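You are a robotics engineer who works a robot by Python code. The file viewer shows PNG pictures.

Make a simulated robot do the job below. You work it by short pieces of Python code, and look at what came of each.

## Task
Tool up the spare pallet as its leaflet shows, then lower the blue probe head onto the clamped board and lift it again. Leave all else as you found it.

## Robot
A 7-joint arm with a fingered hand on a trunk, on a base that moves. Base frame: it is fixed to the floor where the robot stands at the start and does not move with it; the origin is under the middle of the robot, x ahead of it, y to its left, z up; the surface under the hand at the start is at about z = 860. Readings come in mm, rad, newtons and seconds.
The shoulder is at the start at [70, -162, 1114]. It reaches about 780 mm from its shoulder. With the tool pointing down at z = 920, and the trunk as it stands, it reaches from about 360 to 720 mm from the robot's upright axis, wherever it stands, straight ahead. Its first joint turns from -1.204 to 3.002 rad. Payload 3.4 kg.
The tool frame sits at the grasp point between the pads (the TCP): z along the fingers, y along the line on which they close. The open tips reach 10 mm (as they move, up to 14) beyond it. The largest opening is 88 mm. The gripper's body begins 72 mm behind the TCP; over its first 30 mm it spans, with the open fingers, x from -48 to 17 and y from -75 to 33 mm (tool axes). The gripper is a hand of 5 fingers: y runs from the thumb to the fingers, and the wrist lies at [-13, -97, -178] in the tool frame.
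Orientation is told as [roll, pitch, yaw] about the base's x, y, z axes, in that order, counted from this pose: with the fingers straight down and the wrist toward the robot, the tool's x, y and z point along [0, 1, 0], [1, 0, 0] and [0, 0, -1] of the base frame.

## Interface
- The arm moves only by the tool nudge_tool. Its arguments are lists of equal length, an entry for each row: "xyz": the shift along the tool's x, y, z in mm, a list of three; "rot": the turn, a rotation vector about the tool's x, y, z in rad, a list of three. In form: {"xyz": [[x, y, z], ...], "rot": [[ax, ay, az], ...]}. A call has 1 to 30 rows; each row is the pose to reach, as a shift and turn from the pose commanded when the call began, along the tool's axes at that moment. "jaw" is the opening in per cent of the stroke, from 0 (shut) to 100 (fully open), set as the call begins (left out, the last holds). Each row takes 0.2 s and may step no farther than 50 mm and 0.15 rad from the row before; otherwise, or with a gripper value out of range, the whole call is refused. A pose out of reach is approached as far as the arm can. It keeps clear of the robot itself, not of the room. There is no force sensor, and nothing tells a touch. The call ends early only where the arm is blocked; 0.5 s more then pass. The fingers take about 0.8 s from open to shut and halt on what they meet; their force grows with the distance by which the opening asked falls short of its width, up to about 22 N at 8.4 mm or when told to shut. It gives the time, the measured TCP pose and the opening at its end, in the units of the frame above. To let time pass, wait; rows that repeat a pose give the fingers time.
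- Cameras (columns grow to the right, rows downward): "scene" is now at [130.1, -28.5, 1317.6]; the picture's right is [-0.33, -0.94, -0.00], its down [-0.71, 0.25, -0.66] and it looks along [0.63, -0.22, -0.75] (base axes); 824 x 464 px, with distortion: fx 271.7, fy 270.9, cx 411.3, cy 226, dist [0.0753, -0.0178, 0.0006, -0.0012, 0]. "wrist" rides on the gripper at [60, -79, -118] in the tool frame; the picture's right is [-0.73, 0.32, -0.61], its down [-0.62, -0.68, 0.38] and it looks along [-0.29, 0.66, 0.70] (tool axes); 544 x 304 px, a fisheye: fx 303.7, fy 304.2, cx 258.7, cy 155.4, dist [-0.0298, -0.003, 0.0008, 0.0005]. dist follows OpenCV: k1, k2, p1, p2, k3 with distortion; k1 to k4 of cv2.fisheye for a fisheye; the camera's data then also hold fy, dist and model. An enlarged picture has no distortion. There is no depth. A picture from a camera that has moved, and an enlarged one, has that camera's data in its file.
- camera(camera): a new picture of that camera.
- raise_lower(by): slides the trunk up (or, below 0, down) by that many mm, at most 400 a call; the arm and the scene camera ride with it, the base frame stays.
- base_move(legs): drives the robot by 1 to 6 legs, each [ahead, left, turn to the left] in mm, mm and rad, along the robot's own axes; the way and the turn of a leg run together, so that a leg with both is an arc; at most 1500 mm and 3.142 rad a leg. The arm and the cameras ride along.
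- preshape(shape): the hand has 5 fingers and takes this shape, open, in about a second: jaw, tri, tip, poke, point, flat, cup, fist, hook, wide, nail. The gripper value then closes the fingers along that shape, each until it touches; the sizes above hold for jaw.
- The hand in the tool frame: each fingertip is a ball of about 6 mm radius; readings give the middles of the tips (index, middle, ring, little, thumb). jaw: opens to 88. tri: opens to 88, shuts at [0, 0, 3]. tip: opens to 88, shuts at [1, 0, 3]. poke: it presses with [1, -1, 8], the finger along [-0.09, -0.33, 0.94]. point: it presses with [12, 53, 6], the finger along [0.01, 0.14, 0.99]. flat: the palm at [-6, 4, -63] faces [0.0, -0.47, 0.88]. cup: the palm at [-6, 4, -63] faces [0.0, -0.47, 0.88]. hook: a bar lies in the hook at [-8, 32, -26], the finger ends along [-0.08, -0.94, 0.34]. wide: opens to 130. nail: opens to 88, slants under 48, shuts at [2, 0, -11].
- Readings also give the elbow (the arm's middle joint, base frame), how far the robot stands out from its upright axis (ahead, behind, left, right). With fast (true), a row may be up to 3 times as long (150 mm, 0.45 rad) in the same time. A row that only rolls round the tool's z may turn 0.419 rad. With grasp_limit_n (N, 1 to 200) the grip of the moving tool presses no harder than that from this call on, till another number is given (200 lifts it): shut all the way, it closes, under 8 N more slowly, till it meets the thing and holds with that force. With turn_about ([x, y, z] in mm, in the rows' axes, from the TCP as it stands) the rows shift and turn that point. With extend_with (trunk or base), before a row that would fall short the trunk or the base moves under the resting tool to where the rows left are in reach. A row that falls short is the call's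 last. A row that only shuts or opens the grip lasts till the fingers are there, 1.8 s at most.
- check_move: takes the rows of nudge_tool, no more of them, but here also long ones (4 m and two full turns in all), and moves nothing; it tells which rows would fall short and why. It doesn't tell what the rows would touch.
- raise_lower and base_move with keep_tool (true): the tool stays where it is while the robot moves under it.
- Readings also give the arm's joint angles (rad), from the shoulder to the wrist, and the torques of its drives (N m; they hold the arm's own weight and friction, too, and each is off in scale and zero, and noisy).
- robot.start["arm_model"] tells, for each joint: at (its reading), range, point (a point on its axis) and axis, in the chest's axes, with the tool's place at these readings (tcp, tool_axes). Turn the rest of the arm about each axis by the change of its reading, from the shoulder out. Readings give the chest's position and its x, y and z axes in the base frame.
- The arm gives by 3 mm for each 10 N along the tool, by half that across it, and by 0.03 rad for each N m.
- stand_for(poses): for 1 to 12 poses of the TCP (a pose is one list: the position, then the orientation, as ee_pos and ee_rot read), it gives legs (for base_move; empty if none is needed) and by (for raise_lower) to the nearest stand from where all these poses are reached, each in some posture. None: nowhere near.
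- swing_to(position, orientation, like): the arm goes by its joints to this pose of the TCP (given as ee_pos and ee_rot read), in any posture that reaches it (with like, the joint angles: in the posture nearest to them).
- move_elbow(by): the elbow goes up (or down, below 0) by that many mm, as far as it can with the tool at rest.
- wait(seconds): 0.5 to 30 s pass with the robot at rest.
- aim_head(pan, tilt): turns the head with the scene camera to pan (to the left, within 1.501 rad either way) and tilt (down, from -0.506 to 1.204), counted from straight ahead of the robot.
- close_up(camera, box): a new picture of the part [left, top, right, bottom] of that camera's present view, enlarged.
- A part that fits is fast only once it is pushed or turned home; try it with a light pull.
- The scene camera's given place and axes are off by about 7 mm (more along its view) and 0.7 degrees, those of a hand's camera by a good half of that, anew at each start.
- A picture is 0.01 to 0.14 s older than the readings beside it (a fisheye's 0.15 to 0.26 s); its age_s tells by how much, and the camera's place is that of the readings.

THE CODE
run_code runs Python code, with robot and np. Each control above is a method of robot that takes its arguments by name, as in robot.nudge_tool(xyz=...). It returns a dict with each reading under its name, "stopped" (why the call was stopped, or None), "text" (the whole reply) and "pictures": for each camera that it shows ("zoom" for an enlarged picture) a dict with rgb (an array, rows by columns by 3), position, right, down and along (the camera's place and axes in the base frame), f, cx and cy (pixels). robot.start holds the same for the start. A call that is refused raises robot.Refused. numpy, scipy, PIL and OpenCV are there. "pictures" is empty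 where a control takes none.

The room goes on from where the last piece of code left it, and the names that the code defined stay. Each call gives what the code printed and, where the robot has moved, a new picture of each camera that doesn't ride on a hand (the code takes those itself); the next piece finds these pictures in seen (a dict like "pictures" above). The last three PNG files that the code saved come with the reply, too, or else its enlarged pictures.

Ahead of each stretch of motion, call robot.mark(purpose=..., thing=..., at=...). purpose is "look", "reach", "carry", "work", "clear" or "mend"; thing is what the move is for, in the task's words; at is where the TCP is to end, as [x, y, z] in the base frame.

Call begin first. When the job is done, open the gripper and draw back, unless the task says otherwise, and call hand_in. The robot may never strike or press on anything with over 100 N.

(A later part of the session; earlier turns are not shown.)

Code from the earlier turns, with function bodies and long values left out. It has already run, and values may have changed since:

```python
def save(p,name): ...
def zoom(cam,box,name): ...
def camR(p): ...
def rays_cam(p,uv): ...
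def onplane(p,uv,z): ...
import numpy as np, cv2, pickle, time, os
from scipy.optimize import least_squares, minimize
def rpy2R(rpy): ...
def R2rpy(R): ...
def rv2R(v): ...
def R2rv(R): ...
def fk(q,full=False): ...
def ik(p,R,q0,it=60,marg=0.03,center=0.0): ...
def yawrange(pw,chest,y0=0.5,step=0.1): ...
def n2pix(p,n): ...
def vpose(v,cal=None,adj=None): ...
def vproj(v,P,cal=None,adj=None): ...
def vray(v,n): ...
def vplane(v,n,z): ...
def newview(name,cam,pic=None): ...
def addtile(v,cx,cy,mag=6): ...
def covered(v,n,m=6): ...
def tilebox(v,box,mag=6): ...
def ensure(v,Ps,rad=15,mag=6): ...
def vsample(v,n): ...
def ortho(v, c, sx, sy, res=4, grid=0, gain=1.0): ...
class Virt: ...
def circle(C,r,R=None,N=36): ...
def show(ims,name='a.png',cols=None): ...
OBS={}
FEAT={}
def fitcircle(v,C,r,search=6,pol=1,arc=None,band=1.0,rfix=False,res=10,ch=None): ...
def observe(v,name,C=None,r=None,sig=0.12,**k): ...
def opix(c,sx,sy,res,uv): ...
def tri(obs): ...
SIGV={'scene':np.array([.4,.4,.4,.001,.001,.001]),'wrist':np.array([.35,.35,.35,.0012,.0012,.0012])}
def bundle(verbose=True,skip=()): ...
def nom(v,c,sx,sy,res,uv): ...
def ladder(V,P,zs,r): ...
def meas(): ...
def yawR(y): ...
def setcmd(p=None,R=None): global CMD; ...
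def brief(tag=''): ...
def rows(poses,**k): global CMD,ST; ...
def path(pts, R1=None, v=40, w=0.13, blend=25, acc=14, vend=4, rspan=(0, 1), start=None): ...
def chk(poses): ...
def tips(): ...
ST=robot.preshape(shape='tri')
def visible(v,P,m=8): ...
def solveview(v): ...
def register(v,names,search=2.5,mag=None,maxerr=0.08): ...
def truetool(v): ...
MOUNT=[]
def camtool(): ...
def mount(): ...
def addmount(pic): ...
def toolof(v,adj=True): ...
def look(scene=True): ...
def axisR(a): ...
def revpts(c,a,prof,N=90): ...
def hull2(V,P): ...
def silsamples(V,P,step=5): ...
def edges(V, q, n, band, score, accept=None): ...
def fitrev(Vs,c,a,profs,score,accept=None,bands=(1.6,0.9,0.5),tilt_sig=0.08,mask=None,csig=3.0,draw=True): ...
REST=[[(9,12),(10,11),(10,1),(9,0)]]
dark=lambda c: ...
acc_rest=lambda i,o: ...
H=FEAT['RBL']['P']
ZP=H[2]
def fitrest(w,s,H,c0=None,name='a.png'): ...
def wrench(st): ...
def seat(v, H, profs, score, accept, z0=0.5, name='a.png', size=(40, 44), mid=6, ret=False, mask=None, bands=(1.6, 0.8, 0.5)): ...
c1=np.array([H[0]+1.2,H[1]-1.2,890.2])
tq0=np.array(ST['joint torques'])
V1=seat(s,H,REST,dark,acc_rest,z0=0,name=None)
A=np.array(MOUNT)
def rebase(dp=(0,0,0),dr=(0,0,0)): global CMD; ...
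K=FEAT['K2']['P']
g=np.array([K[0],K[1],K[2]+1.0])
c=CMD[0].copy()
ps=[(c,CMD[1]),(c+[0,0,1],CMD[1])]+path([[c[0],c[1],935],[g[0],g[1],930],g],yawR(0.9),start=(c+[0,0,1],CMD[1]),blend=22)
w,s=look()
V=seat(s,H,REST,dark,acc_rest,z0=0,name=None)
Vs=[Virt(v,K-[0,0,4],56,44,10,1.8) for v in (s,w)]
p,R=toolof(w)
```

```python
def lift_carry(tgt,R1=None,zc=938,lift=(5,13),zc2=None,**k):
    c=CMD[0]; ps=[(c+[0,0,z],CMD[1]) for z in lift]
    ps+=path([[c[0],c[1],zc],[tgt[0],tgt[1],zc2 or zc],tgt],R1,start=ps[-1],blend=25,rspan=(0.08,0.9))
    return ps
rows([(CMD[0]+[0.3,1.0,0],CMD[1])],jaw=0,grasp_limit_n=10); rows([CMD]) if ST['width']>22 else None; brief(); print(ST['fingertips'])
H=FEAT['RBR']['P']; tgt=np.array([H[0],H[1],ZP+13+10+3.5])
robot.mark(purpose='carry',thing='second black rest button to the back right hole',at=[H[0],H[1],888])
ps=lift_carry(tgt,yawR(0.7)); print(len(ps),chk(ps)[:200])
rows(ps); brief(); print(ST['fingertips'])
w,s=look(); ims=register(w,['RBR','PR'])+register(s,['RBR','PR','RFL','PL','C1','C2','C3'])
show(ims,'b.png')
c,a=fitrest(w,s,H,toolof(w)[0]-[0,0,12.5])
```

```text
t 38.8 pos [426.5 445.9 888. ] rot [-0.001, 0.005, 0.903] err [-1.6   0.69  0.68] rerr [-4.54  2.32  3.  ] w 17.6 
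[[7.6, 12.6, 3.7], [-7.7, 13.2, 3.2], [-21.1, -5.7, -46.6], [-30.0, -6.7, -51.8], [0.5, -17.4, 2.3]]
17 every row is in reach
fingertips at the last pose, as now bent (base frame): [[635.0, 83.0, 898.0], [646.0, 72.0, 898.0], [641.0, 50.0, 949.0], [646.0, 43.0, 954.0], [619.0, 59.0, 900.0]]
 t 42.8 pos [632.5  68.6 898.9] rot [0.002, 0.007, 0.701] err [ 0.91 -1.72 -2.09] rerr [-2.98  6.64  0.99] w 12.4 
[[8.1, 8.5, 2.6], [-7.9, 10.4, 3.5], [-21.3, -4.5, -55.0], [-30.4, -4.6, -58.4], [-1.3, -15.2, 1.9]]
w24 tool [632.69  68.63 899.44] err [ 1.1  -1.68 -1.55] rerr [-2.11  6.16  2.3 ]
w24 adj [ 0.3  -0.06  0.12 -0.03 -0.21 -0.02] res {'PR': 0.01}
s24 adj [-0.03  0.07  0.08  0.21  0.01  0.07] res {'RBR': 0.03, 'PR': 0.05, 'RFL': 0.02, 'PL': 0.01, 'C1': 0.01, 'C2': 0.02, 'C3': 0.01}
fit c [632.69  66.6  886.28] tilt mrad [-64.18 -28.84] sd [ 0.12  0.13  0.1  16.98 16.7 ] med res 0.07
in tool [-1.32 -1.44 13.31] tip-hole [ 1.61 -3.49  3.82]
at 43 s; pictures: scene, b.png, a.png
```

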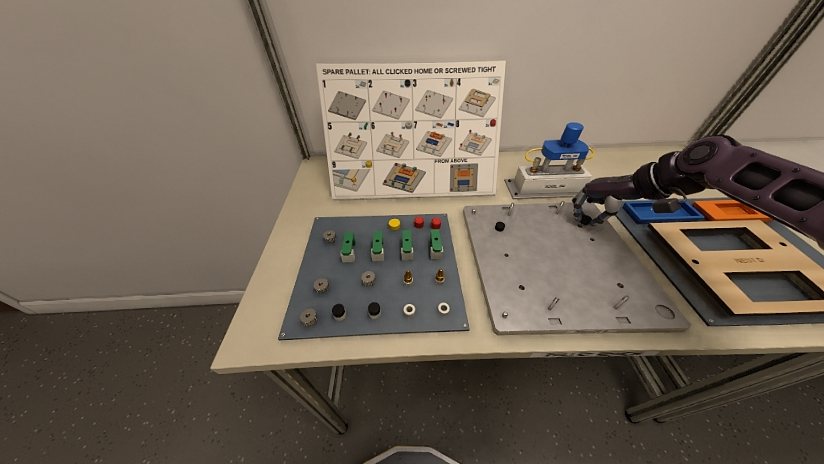

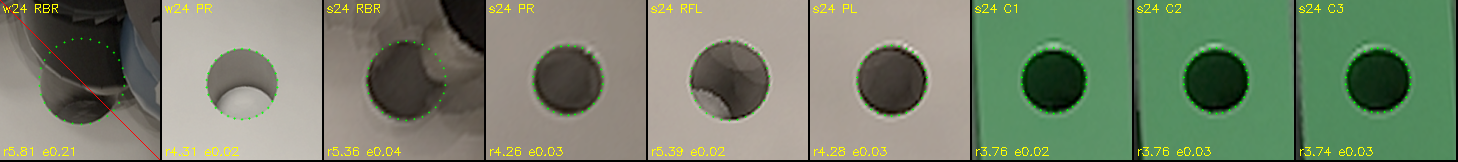

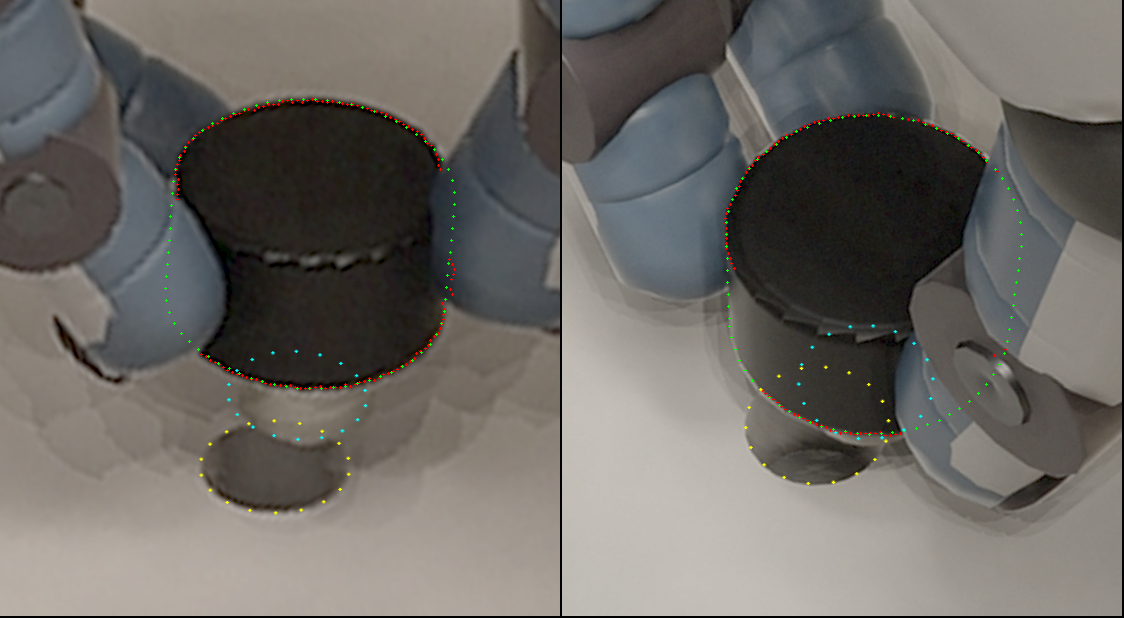

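```python
d=np.array([-1.1,3.7,-1.6])
rows([(CMD[0]+d*[.7,.7,.3],CMD[1]),(CMD[0]+d,CMD[1])]); brief()
w,s=look(); ims=register(w,['PR'])+register(s,['PR','RFL','PL','C1','C2','C3'])
c,a=fitrest(w,s,H,toolof(w)[0]-[0,0,13]); print(c+6*a-H)
```

```text
t 43.7 pos [631.6  73.8 898.7] rot [0.002, 0.007, 0.701] err [ 1.11 -0.22 -0.69] rerr [-2.98  6.64  0.99] w 13.3 
w25 tool [630.64  73.13 898.83] err [ 0.14 -0.89 -0.56] rerr [-1.77  3.26  2.84]
w25 adj [ 1.1  -0.25  0.4  -0.14 -0.63 -0.07] res {'PR': 0.04}
s25 adj [ 0.01 -0.01  0.04  0.24 -0.    0.15] res {'PR': 0.03, 'RFL': 0.03, 'PL': 0.02, 'C1': 0.02, 'C2': 0.03, 'C3': 0.01}
fit c [632.32  71.13 885.81] tilt mrad [-128.98  -14.97] sd [ 0.16  0.18  0.12 25.95 23.25] med res 0.09
in tool [-1.65 -0.68 13.48] tip-hole [1.75 0.93 3.39]
[-0.04  0.72 17.27]
at 44 s; pictures: scene, a.png
```

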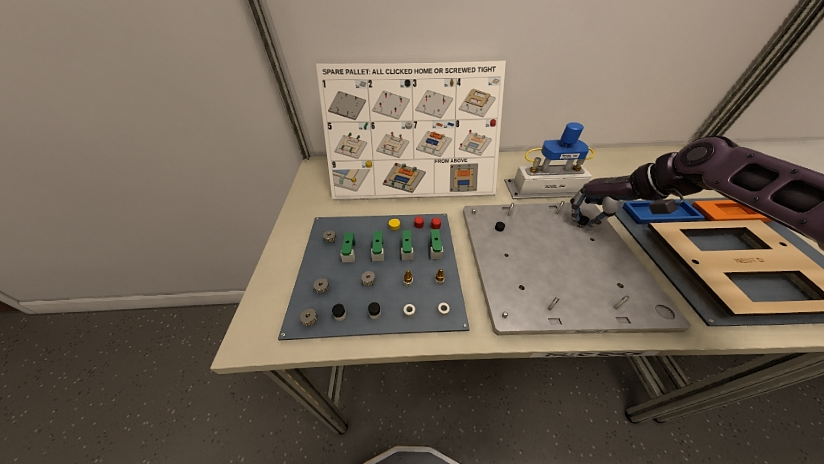

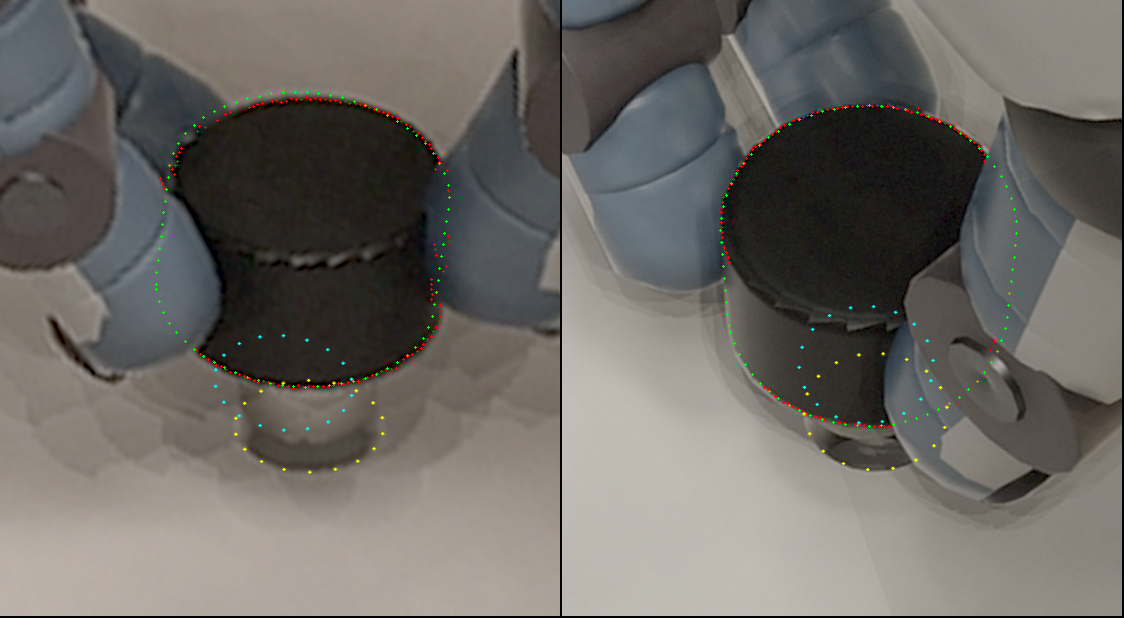

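```python
lib9=r'''
def fitrev(Vs,c,a,profs,score,accept=None,bands=(1.6,0.9,0.5),tilt_sig=0.08,mask=None,csig=3.0,draw=True,offsig=0.3):
    nv=len(Vs); x=np.r_[c,a[0]/a[2],a[1]/a[2],np.zeros(2*nv)]; x0=x.copy(); x0[3:5]=0
    osig=np.repeat([offsig if V.v['cam']=='wrist' else 0.08 for V in Vs],2)
    def pts(x,i,p):
        V=Vs[i]; return revpts(x[:3]+V.R[:,:2]@x[5+2*i:7+2*i],[x[3],x[4],1],p)
    for b in bands:
        Es=[]
        for i,V in enumerate(Vs):
            res=V.f/np.linalg.norm(x[:3]-V.o); hs=[hull2(V,pts(x,i,p))[1] for p in profs]
            for j,p in enumerate(profs):
                q,n=silsamples(V,pts(x,i,p)); keep=np.ones(len(q),bool)
                for jj,h in enumerate(hs):
                    if jj!=j: keep&=(q@h[:,:2].T+h[:,2]).max(1)>0.6*res
                if not keep.any(): continue
                E,st=edges(V,q[keep],n[keep],b*res,score,accept)
                if mask is not None and len(E): E=E[mask(i,E)]
                if len(E): Es.append((i,p,E,res))
        def f(x):
            out=[]
            for i,p,E,res in Es:
                h=hull2(Vs[i],pts(x,i,p))[1]; r=(E@h[:,:2].T+h[:,2]).max(1)/res; k=max(0.15,b*0.25)
                out.append(np.sign(r)*k*np.sqrt(np.log1p((r/k)**2))/0.3)
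            return np.r_[np.concatenate(out),(x[3:5]-x0[3:5])/tilt_sig,(x[:3]-x0[:3])/csig,x[5:]/osig]
        s=least_squares(lambda u:f(x+(u-1)*np.r_[1,1,1,.1,.1,np.ones(2*nv)]),np.ones(len(x)),diff_step=1e-3,max_nfev=30)
        x=x+(s.x-1)*np.r_[1,1,1,.1,.1,np.ones(2*nv)]
    sd=np.sqrt(np.diag(np.linalg.inv(s.jac.T@s.jac)))[:5]*[1,1,1,100,100]
    a=np.array([x[3],x[4],1]); a/=np.linalg.norm(a)
    if draw:
        for i,p,E,res in Es:
            for e in E: cv2.circle(Vs[i].im,(int(round(e[0])),int(round(e[1]))),1,(255,0,0),-1)
        for i,V in enumerate(Vs):
            for p in profs:
                for e in silsamples(V,pts(x,i,p),12)[0]: cv2.circle(V.im,(int(round(e[0])),int(round(e[1]))),1,(0,255,0),-1)
    print('fit c',x[:3],'tilt mrad',x[3:5]*1e3,'sd',sd,'offs',x[5:])
    return x[:3],a
'''
exec(lib9)
c,a=fitrest(w,s,H,toolof(w)[0]-[0,0,13],name='b.png')
robot.mark(purpose='work',thing='second black rest button: seat it',at=[H[0],H[1],887])
c0=CMD[0]+[0.0,-0.5,0]; dz=c[2]-ZP
rows([(c0-[0,0,z],CMD[1]) for z in (1.5,4,7,dz,dz+2)]); brief()
w,s=look(); register(s,['PR','RFL','PL','C1']); seat(s,H,REST,dark,acc_rest,z0=0.3);
```

```text
fit c [631.24  71.17 885.93] tilt mrad [-46.24 -11.68] sd [ 0.31  0.25  0.27 15.32 14.37] offs [ 0.01  0.04  0.14 -0.44]
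in tool [-0.91 -1.48 13.36] tip-hole [0.01 0.95 3.46]
 t 45.0 pos [631.7  73.6 888.4] rot [0.002, 0.007, 0.701] err [1.21 0.08 2.46] rerr [-2.98  6.64  0.99] w 13.4 
w26 tool [631.83  72.24 886.68] err [ 1.33 -1.27  0.74] rerr [-3.66  2.66 -0.81]
s26 adj [ 0.04  0.01  0.01  0.27 -0.05  0.2 ] res {'PR': 0.03, 'RFL': 0.03, 'PL': 0.01, 'C1': 0.02}
s26 height over H -0.32  sideways -0.08
at 45 s; pictures: scene, b.png, a.png
```

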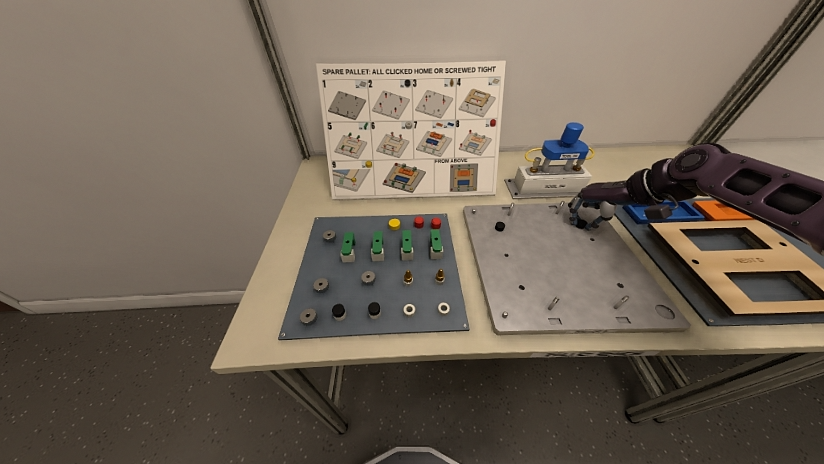

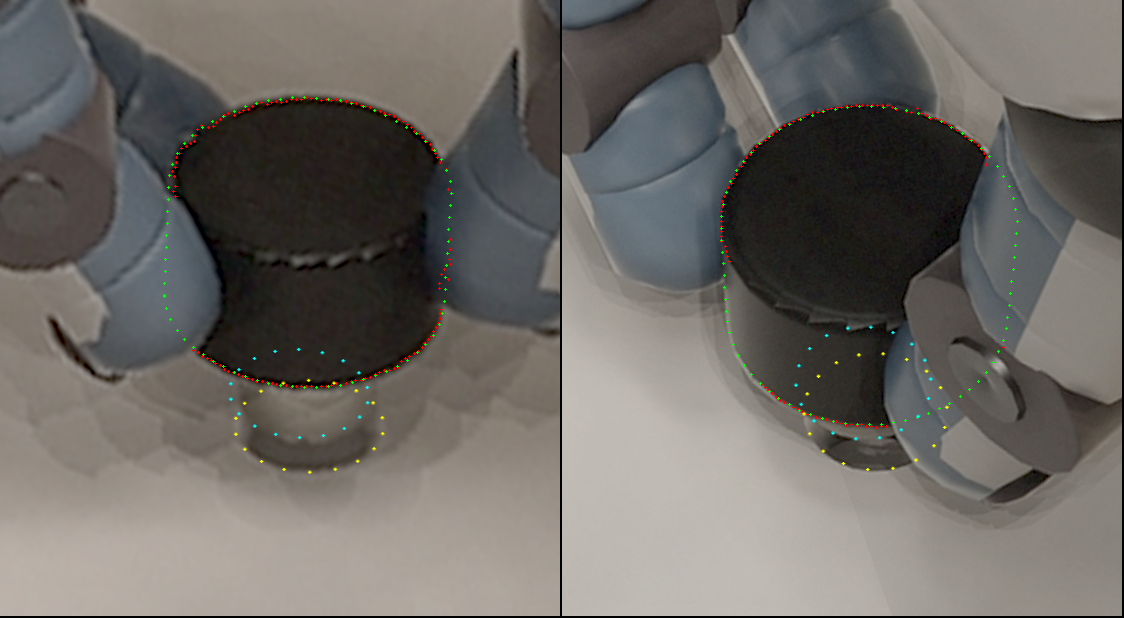

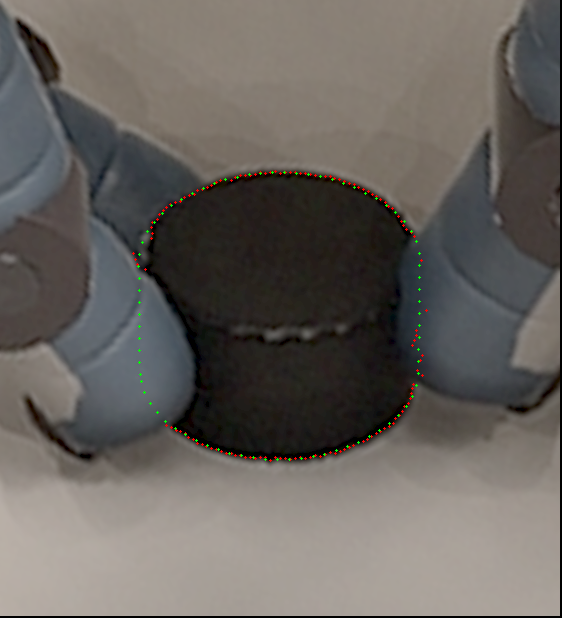

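```python
def release_to(g,R1,jaw,zc=938,zc2=None,up=1.5,nwait=1,**k):
    c=CMD[0].copy(); ps=[(c+[0,0,up*0.6],CMD[1])]+[(c+[0,0,up],CMD[1])]*nwait
    ps+=path([[c[0],c[1],zc],[g[0],g[1],zc2 or zc-6],g],R1,start=ps[-1],blend=22,rspan=(0.08,0.88))
    t=chk(ps)
    if not t.startswith('every row'): print(t); raise RuntimeError('reach')
    rows(ps,jaw=jaw,**k); brief('at grasp')
def grip(n=10,fix=True,g=None):
    p=CMD[0]
    if fix:
        w=look(False); e=(toolof(w)[0]+meas()[0])/2-(CMD[0] if g is None else g); p=CMD[0]-np.clip(e,-3,3)*0.6
    rows([(p,CMD[1])],jaw=0,grasp_limit_n=n); brief('grip'); print(ST['fingertips'])
def carry(tgt,R1,**k):
    ps=lift_carry(tgt,R1,**k); t=chk(ps)
    if not t.startswith('every row'): print(t); raise RuntimeError('reach')
    rows(ps); brief('hover'); print(ST['fingertips'])
K=FEAT['K3']['P']; g=K+[0,0,1.0]
robot.mark(purpose='reach',thing='third black rest button',at=g.tolist())
release_to(g,yawR(0.9),38); grip()
H=FEAT['RFR']['P']; R1=yawR(0.5); tgt=H+[0,0,8+3.5]-R1@[-1.1,-1.4,13.3]
robot.mark(purpose='carry',thing='third black rest button to the front right hole',at=[H[0],H[1],888])
carry(tgt,R1,zc=945)
w,s=look(); ims=register(w,['RFR','TAG','PR'])+register(s,['RFR','RFL','PL','C1','C2','C3'])
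show(ims,'b.png')
c,a=fitrest(w,s,H,toolof(w)[0]-[0,0,13])
```

```text
at grasp t 50.0 pos [424.  504.4 887.6] rot [0.0, 0.002, 0.901] err [-0.84  0.14  0.27] rerr [-1.57  1.24  1.  ] w 33.3 
w27 tool [424.37 502.74 887.79] err [-0.47 -1.52  0.46] rerr [-1.92  2.33  2.39]
grip t 51.4 pos [424.1 504.8 888.3] rot [0.0, 0.0, 0.901] err [-1.13  0.12  1.19] rerr [0. 0. 1.] w 14.3 
[[7.7, 10.0, 4.5], [-9.0, 11.1, 3.4], [-20.6, -5.7, -48.8], [-31.7, -6.9, -52.7], [-0.1, -14.8, 1.2]]
hover t 55.8 pos [482.3  62.  901.3] rot [0.003, 0.002, 0.507] err [ 0.25 -2.71  2.04] rerr [1.66 3.2  7.  ] w 12.3 
[[7.5, 8.9, 3.7], [-9.0, 11.1, 3.4], [-21.2, -3.0, -55.1], [-30.5, -4.7, -59.2], [-0.1, -14.8, 1.2]]
w28 tool [481.03  61.36 901.22] err [-1.02 -3.35  1.96] rerr [1.07 2.26 4.59]
w28 adj [ 0.41  0.32  0.27  0.18 -0.35  0.14] res {'RFR': 0.02}
s28 adj [-0.05  0.1   0.06  0.11  0.05  0.05] res {'RFR': 0.03, 'RFL': 0.02, 'PL': 0.01, 'C1': 0.01, 'C2': 0.04, 'C3': 0.03}
fit c [481.7   59.66 888.27] tilt mrad [-89.28  35.01] sd [ 0.24  0.28  0.3  15.39 13.73] offs [-0.01  0.01  0.13 -0.01]
in tool [-1.93 -0.79 13.25] tip-hole [ 1.06 -3.7   5.84]
at 56 s; pictures: scene, b.png, a.png
```

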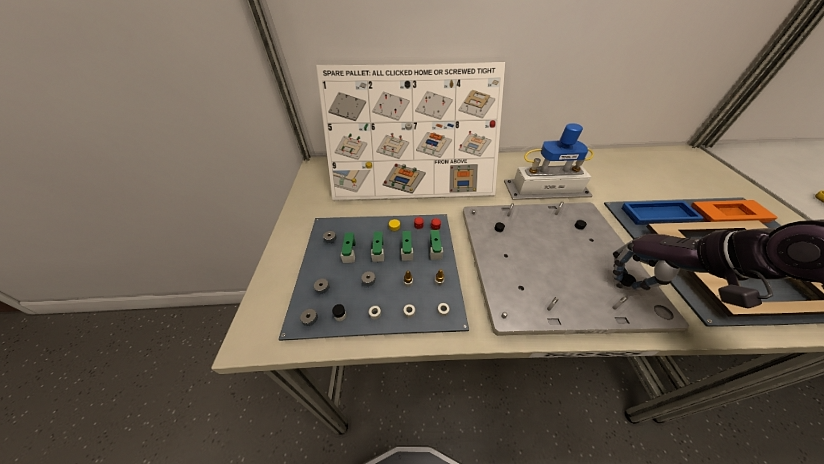

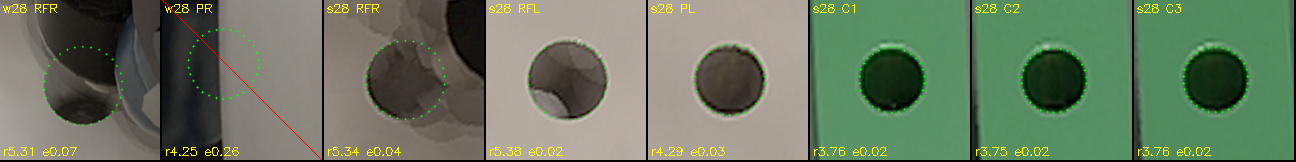

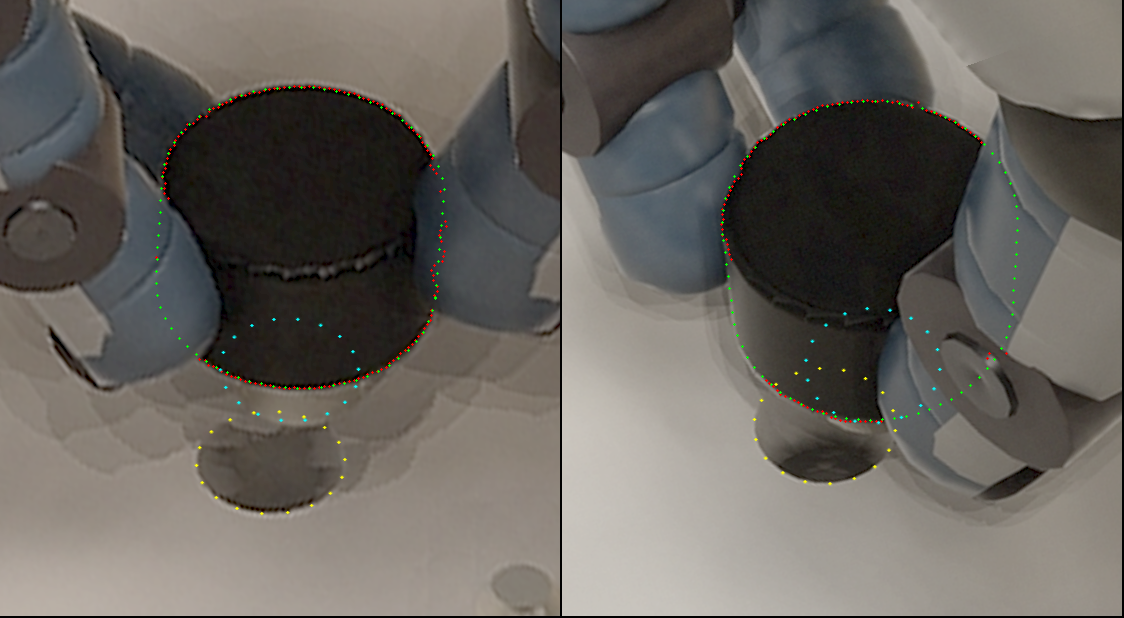

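```python
def aligned(c,a,L,H,dz,k=0.7,w=None):
    # commanded pose that puts the point c-a*L at H+dz with the tilt lessened by k
    p=toolof(w)[0] if w is not None else meas()[0]
    Q=rv2R(np.cross(a,[0,0,1])*k); tip=c-a*L
    newp=np.array(H)+[0,0,dz]+Q@(p-tip)
    return CMD[0]+(newp-p),Q@CMD[1]
def glide(p1,R1,n=2,lead=0.0):
    p0,Rc=CMD; rv=R2rv(R1@Rc.T); out=[]
    for i in range(1,n+1):
        u=i/n; ul=min(1,u*(1+lead)); out.append((p0+(p1-p0)*[ul,ul,u],rv2R(rv*ul)@Rc))
    return out
p1,R1=aligned(c,a,8,H,2.3,0.6,w)
rows(glide(p1,R1,2,0.4)); brief()
w,s=look(); ims=register(w,['RFR'])+register(s,['RFL','PL','C1','C2','C3'])
c,a=fitrest(w,s,H,toolof(w)[0]+toolof(w)[1]@[-1.9,-.8,13.2])
```

```text
t 56.5 pos [482.7  66.5 896.6] rot [0.041, 0.04, 0.505] err [ 0.58 -1.46  0.81] rerr [-4.13  1.42  4.3 ] w 12.3 
w29 tool [482.82  65.84 896.02] err [ 0.7  -2.13  0.24] rerr [-3.04  1.42  5.29]
s29 adj [-0.03  0.09  0.03  0.19  0.01  0.19] res {'RFL': 0.02, 'PL': 0.0, 'C1': 0.01, 'C2': 0.03, 'C3': 0.02}
fit c [482.45  63.62 884.32] tilt mrad [-27.79  12.09] sd [ 0.24  0.28  0.3  14.76 13.55] offs [-0.03 -0.07 -0.15  1.07]
in tool [-2.25 -0.94 11.67] tip-hole [1.32 0.45 1.86]
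at 57 s; pictures: scene, a.png
```

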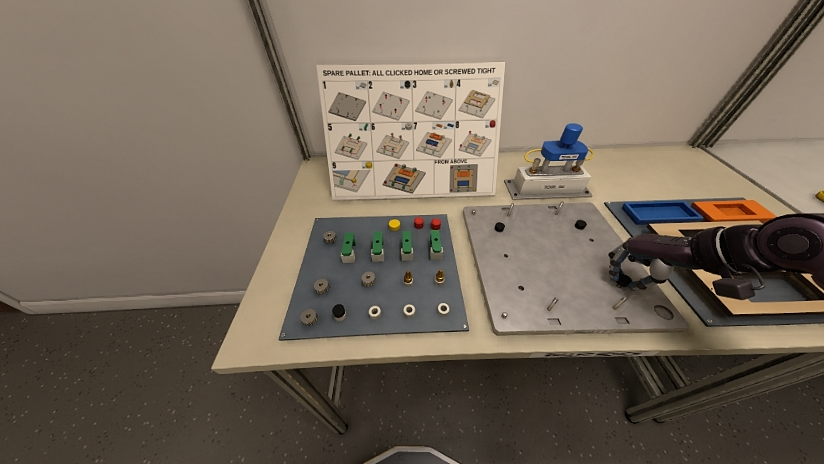

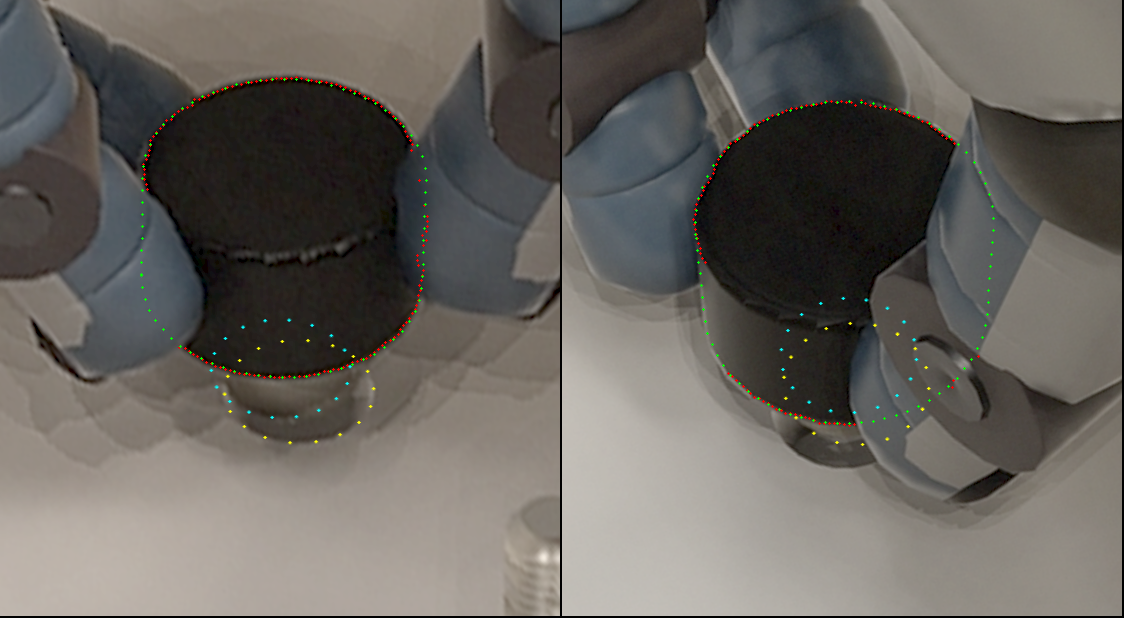

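```python
def reg_arc(v,n,lo=-1.4,hi=0.2,search=2.5,r=None,**k):
    F=FEAT[n]; o,_=vpose(v); d=o-F['P']; ph=np.arctan2(d[1],d[0]); ensure(v,[F['P']],F['r']+3,4 if v['cam']=='wrist' else 6)
    im=observe(v,n,arc=(ph+lo,ph+hi),rfix=True,search=search,sig=0.15,r=r,**k); OBS[(v['name'],n)].pop('ra'); solveview(v); return im
im=reg_arc(w,'RFR',-1.15,0.25); show([im],'b.png')
c,a=fitrest(w,s,H,toolof(w)[0]+toolof(w)[1]@[-1.9,-.8,13.2])
```

```text
w29 adj [ 1.23 -0.89  0.72 -0.48 -0.84 -0.26] res {'RFR': 0.09}
fit c [483.12  62.93 883.67] tilt mrad [-39.12  16.25] sd [ 0.24  0.28  0.3  14.73 13.66] offs [ 0.02  0.03  0.04 -0.39]
in tool [-1.73 -1.34 13.16] tip-hole [ 2.08 -0.27  1.21]
at 57 s; pictures: b.png, a.png
```

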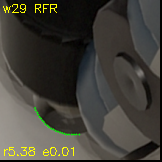

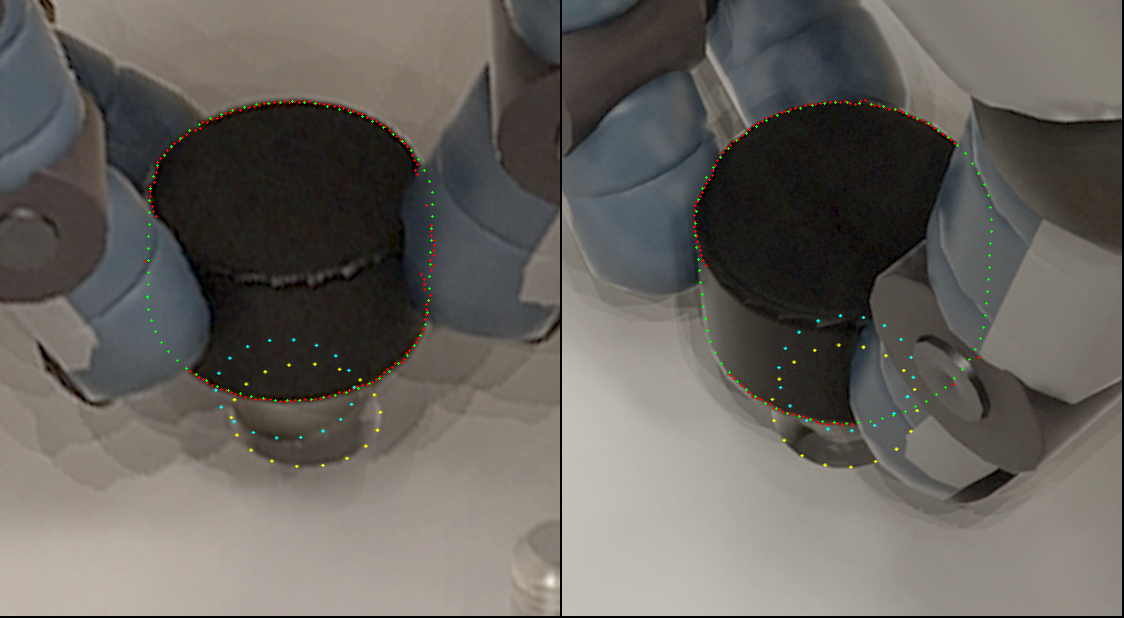

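```python
robot.mark(purpose='work',thing='third black rest button: seat it',at=[H[0],H[1],887])
c0=CMD[0]+[-1.8,0.35,0]; dz=c[2]-ZP
rows([(c0-[0,0,z],CMD[1]) for z in (0,1.2,3.5,6.5,dz,dz+2)]); brief()
w,s=look(); register(s,['RFL','PL','C1']); seat(s,H,REST,dark,acc_rest,z0=0.3);
```

```text
t 58.0 pos [481.3  65.7 892.4] rot [0.038, 0.033, 0.505] err [ 0.98 -2.61  7.8 ] rerr [-3.39 -6.15  4.4 ] w 12.9 
w30 tool [482.3   67.7  892.71] err [ 1.98 -0.61  8.1 ] rerr [-3.48 -8.13  4.39]
s30 adj [-0.02  0.06  0.02  0.14 -0.    0.11] res {'RFL': 0.01, 'PL': 0.0, 'C1': 0.01}
s30 height over H 2.52  sideways -0.30
at 58 s; pictures: scene, a.png
```

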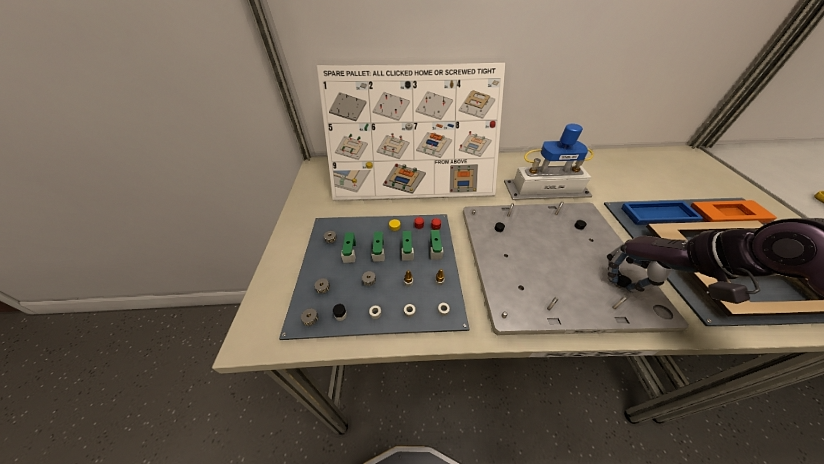

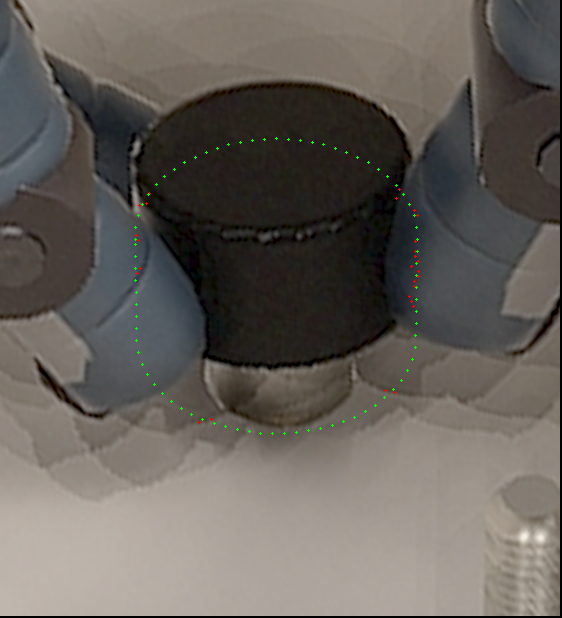

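```python
im=reg_arc(w,'RFR',-1.15,0.25); 
c0=H+[0.5,-0.5,8]
Vs=[Virt(v,c0,40,44,14,1.8) for v in (s,w)] if [ensure(v,[c0],17,4 if v is w else 6) for v in (w,s)] else None
c,a=fitrev(Vs,c0,[0.12,-0.15,1],REST,dark,acc_rest,bands=(2.5,1.2,.6),tilt_sig=0.3)
for V in Vs: V.circ(c-a*8,5,(0,255,255),axisR(a),18); V.circ(H,5.38,(255,255,0),N=18)
show(Vs+[im]); p,R=toolof(w); print(R.T@(c-p),c-a*8-H,ST['fingertips'])
```

```text
w30 adj [-1.12 -3.07 -0.59 -0.77  0.75 -0.57] res {'RFR': 0.11}
fit c [482.24  61.98 881.06] tilt mrad [ 66.98 -72.46] sd [ 0.27  0.31  0.35 13.96 12.34] offs [-0.06 -0.06  0.12  1.14]
[-3.16  0.16 10.89] [ 0.36 -0.52 -1.36] [[7.0, 8.3, 1.8], [-9.0, 11.1, 3.4], [-21.2, -3.0, -55.1], [-30.5, -4.7, -59.2], [-1.5, -15.2, 1.9]]
at 58 s; pictures: a.png
```

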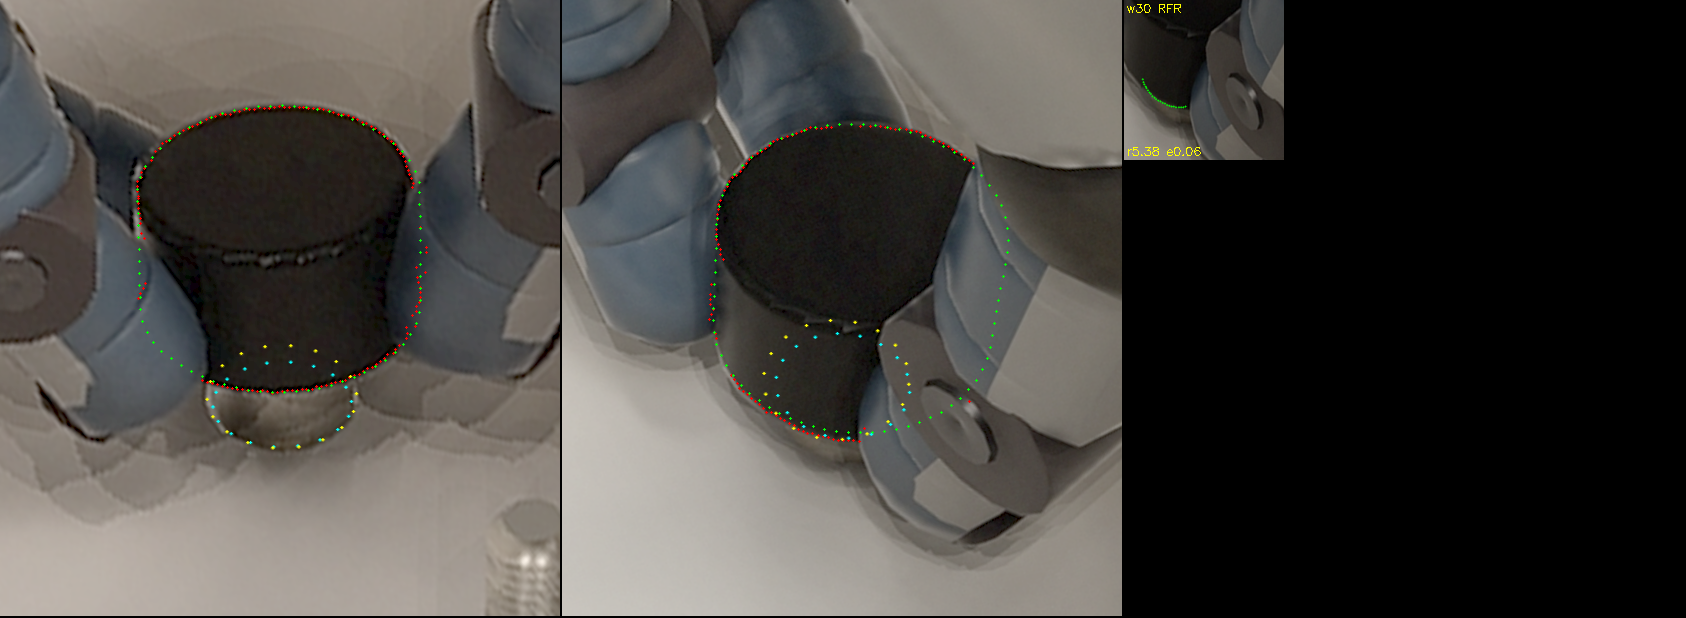

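```python
del OBS[(w['name'],'RFR')]; w['adj'][:]=0
Vs=[Virt(v,c0,40,44,14,1.8) for v in (s,w)]
c,a=fitrev(Vs,H+[1,-1,7],[0.12,-0.15,1],REST,dark,acc_rest,bands=(2.5,1.2,.6),tilt_sig=0.3,offsig=3,csig=1.0)
for V in Vs: V.circ(c-a*8,5,(0,255,255),axisR(a),18); V.circ(H,5.38,(255,255,0),N=18)
show(Vs); p,R=toolof(w); print(R.T@(c-p),c-a*8-H)
```

```text
fit c [481.66  62.99 882.21] tilt mrad [ 63.1  -77.91] sd [ 0.38  0.48  0.52 14.39 12.73] offs [-0.    0.01 -2.22  0.35]
[-4.21 -2.51 10.43] [-0.19  0.53 -0.21]
at 58 s; pictures: a.png
```

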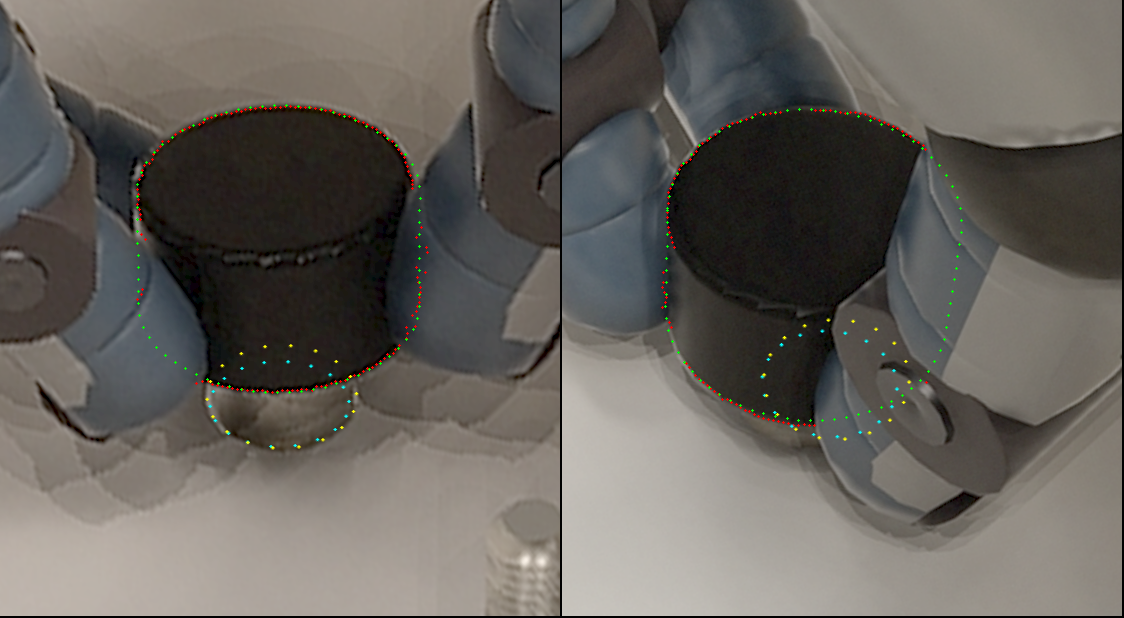

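```python
robot.mark(purpose='mend',thing='third black rest button: line it up again',at=[H[0],H[1],896])
p1=CMD[0]+[0,0,9.5]; 
rows([(CMD[0]+[0,0,6],CMD[1]),(p1,CMD[1]),(p1+[0.3,-0.9,0.5],rv2R([-0.025,-0.025,0])@CMD[1])]); brief()
w,s=look(); im=reg_arc(w,'RFR',-1.15,0.25,search=1.8); register(s,['RFL','PL','C1','C2','C3']); show([im],'b.png')
c,a=fitrest(w,s,H,toolof(w)[0]+toolof(w)[1]@[-2.2,-1,12])
```

```text
t 59.0 pos [481.8  65.5 896.2] rot [0.011, 0.029, 0.505] err [ 1.18 -1.91  1.6 ] rerr [-0.17  2.4   5.24] w 11.9 
w31 tool [481.76  66.4  895.05] err [ 1.14 -1.01  0.45] rerr [-0.51  3.68  6.46]
w31 adj [ 0.92  0.25  0.55  0.12 -0.68  0.14] res {'RFR': 0.06}
s31 adj [-0.03  0.08  0.07  0.16 -0.03  0.19] res {'RFL': 0.02, 'PL': 0.02, 'C1': 0.01, 'C2': 0.04, 'C3': 0.02}
fit c [481.03  63.52 885.6 ] tilt mrad [ 48.38 -29.86] sd [ 0.27  0.3   0.33 13.54 13.79] offs [ 0.02  0.02 -0.07 -0.42]
in tool [-2.04 -2.75 10.13] tip-hole [-0.7   0.68  3.15]
at 59 s; pictures: scene, b.png, a.png
```

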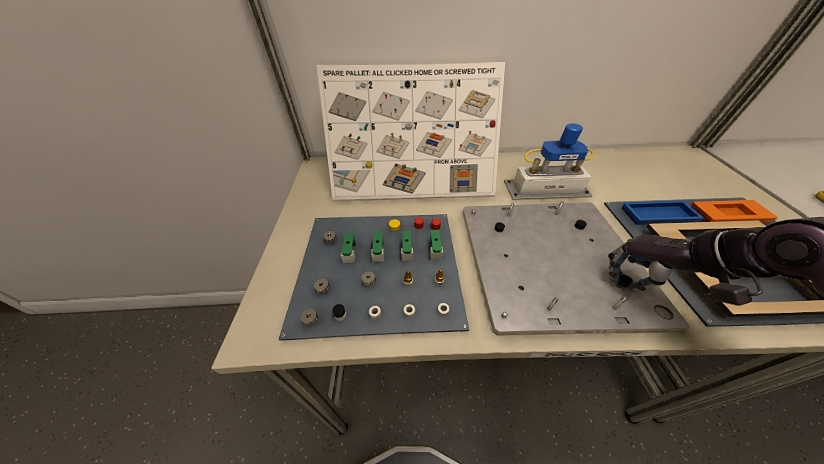

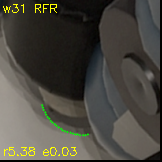

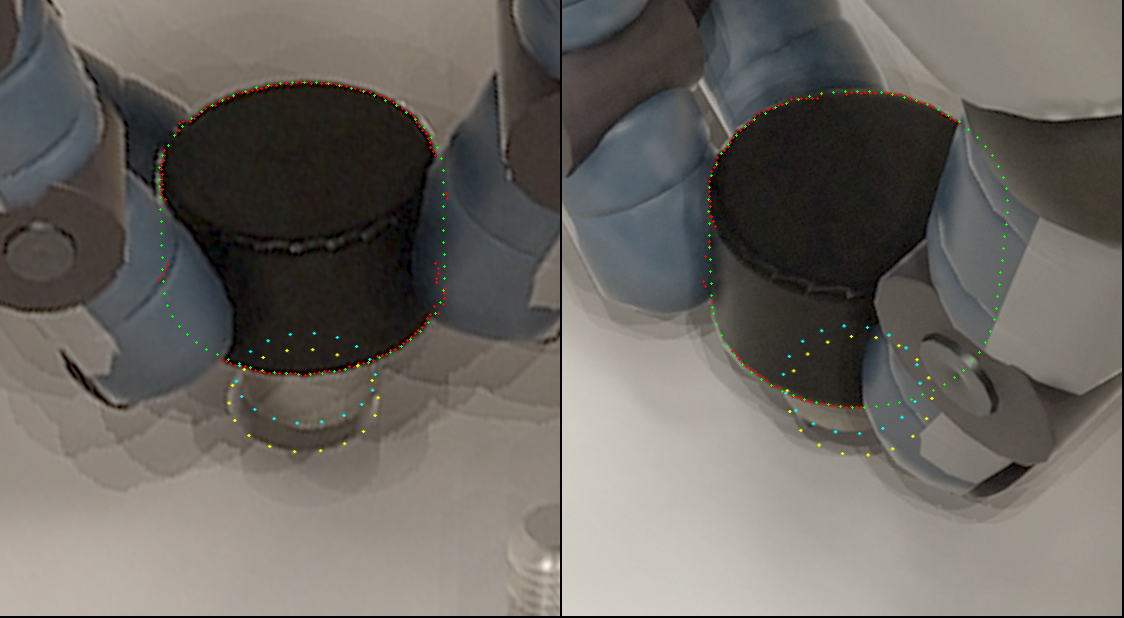

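```python
def stretch(V,lo=3,hi=99.5,g=0.8):
    x=V.raw.astype(float); a,b=np.percentile(x,lo),np.percentile(x,hi); V.im=np.ascontiguousarray((np.clip((x-a)/(b-a),0,1)**g*255).astype(np.uint8)); return V
addtile(w,*n2pix(w['pic'],vproj(w,H))[0],mag=8)
V2=[stretch(Virt(v,H+[0,0,2],22,18,30)) for v in (s,w)]
for V in V2: V.circ(c-a*8,5,(0,255,255),axisR(a),18); V.circ(c-a*9,4.2,(255,0,255),axisR(a),18); V.circ(H,5.38,(255,255,0),N=18)
show(V2)
```

```text
at 59 s; pictures: a.png
```

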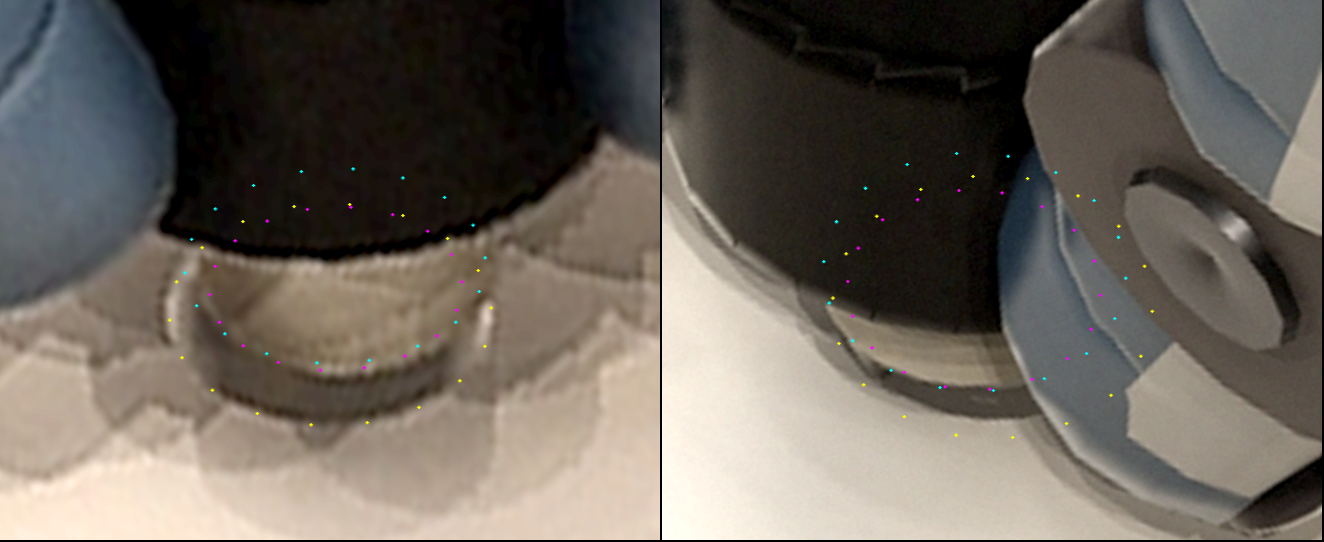

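```python
del OBS[(w['name'],'RFR')]
robot.mark(purpose='work',thing='third black rest button: seat it',at=[H[0],H[1],887])
c0=CMD[0]+[0.6,-0.5,0]
rows([(c0-[0,0,z],CMD[1]) for z in (0.7,2,3.5,5.5,7.5)]); brief()
w,s=look(); register(s,['RFL','PL','C1']); seat(s,H,REST,dark,acc_rest,z0=4.5,bands=(2.5,1,.5));
```

```text
t 60.4 pos [484.2  67.1 888.3] rot [0.011, 0.029, 0.505] err [2.98 0.19 1.2 ] rerr [-0.17  2.4   5.24] w 11.2 
w32 tool [482.7   65.77 886.41] err [ 1.48 -1.15 -0.69] rerr [-0.19  4.05  5.69]
s32 adj [-0.    0.06  0.01  0.11 -0.02  0.18] res {'RFL': 0.01, 'PL': 0.01, 'C1': 0.01}
s32 height over H 3.74  sideways -0.74
at 60 s; pictures: scene, a.png
```

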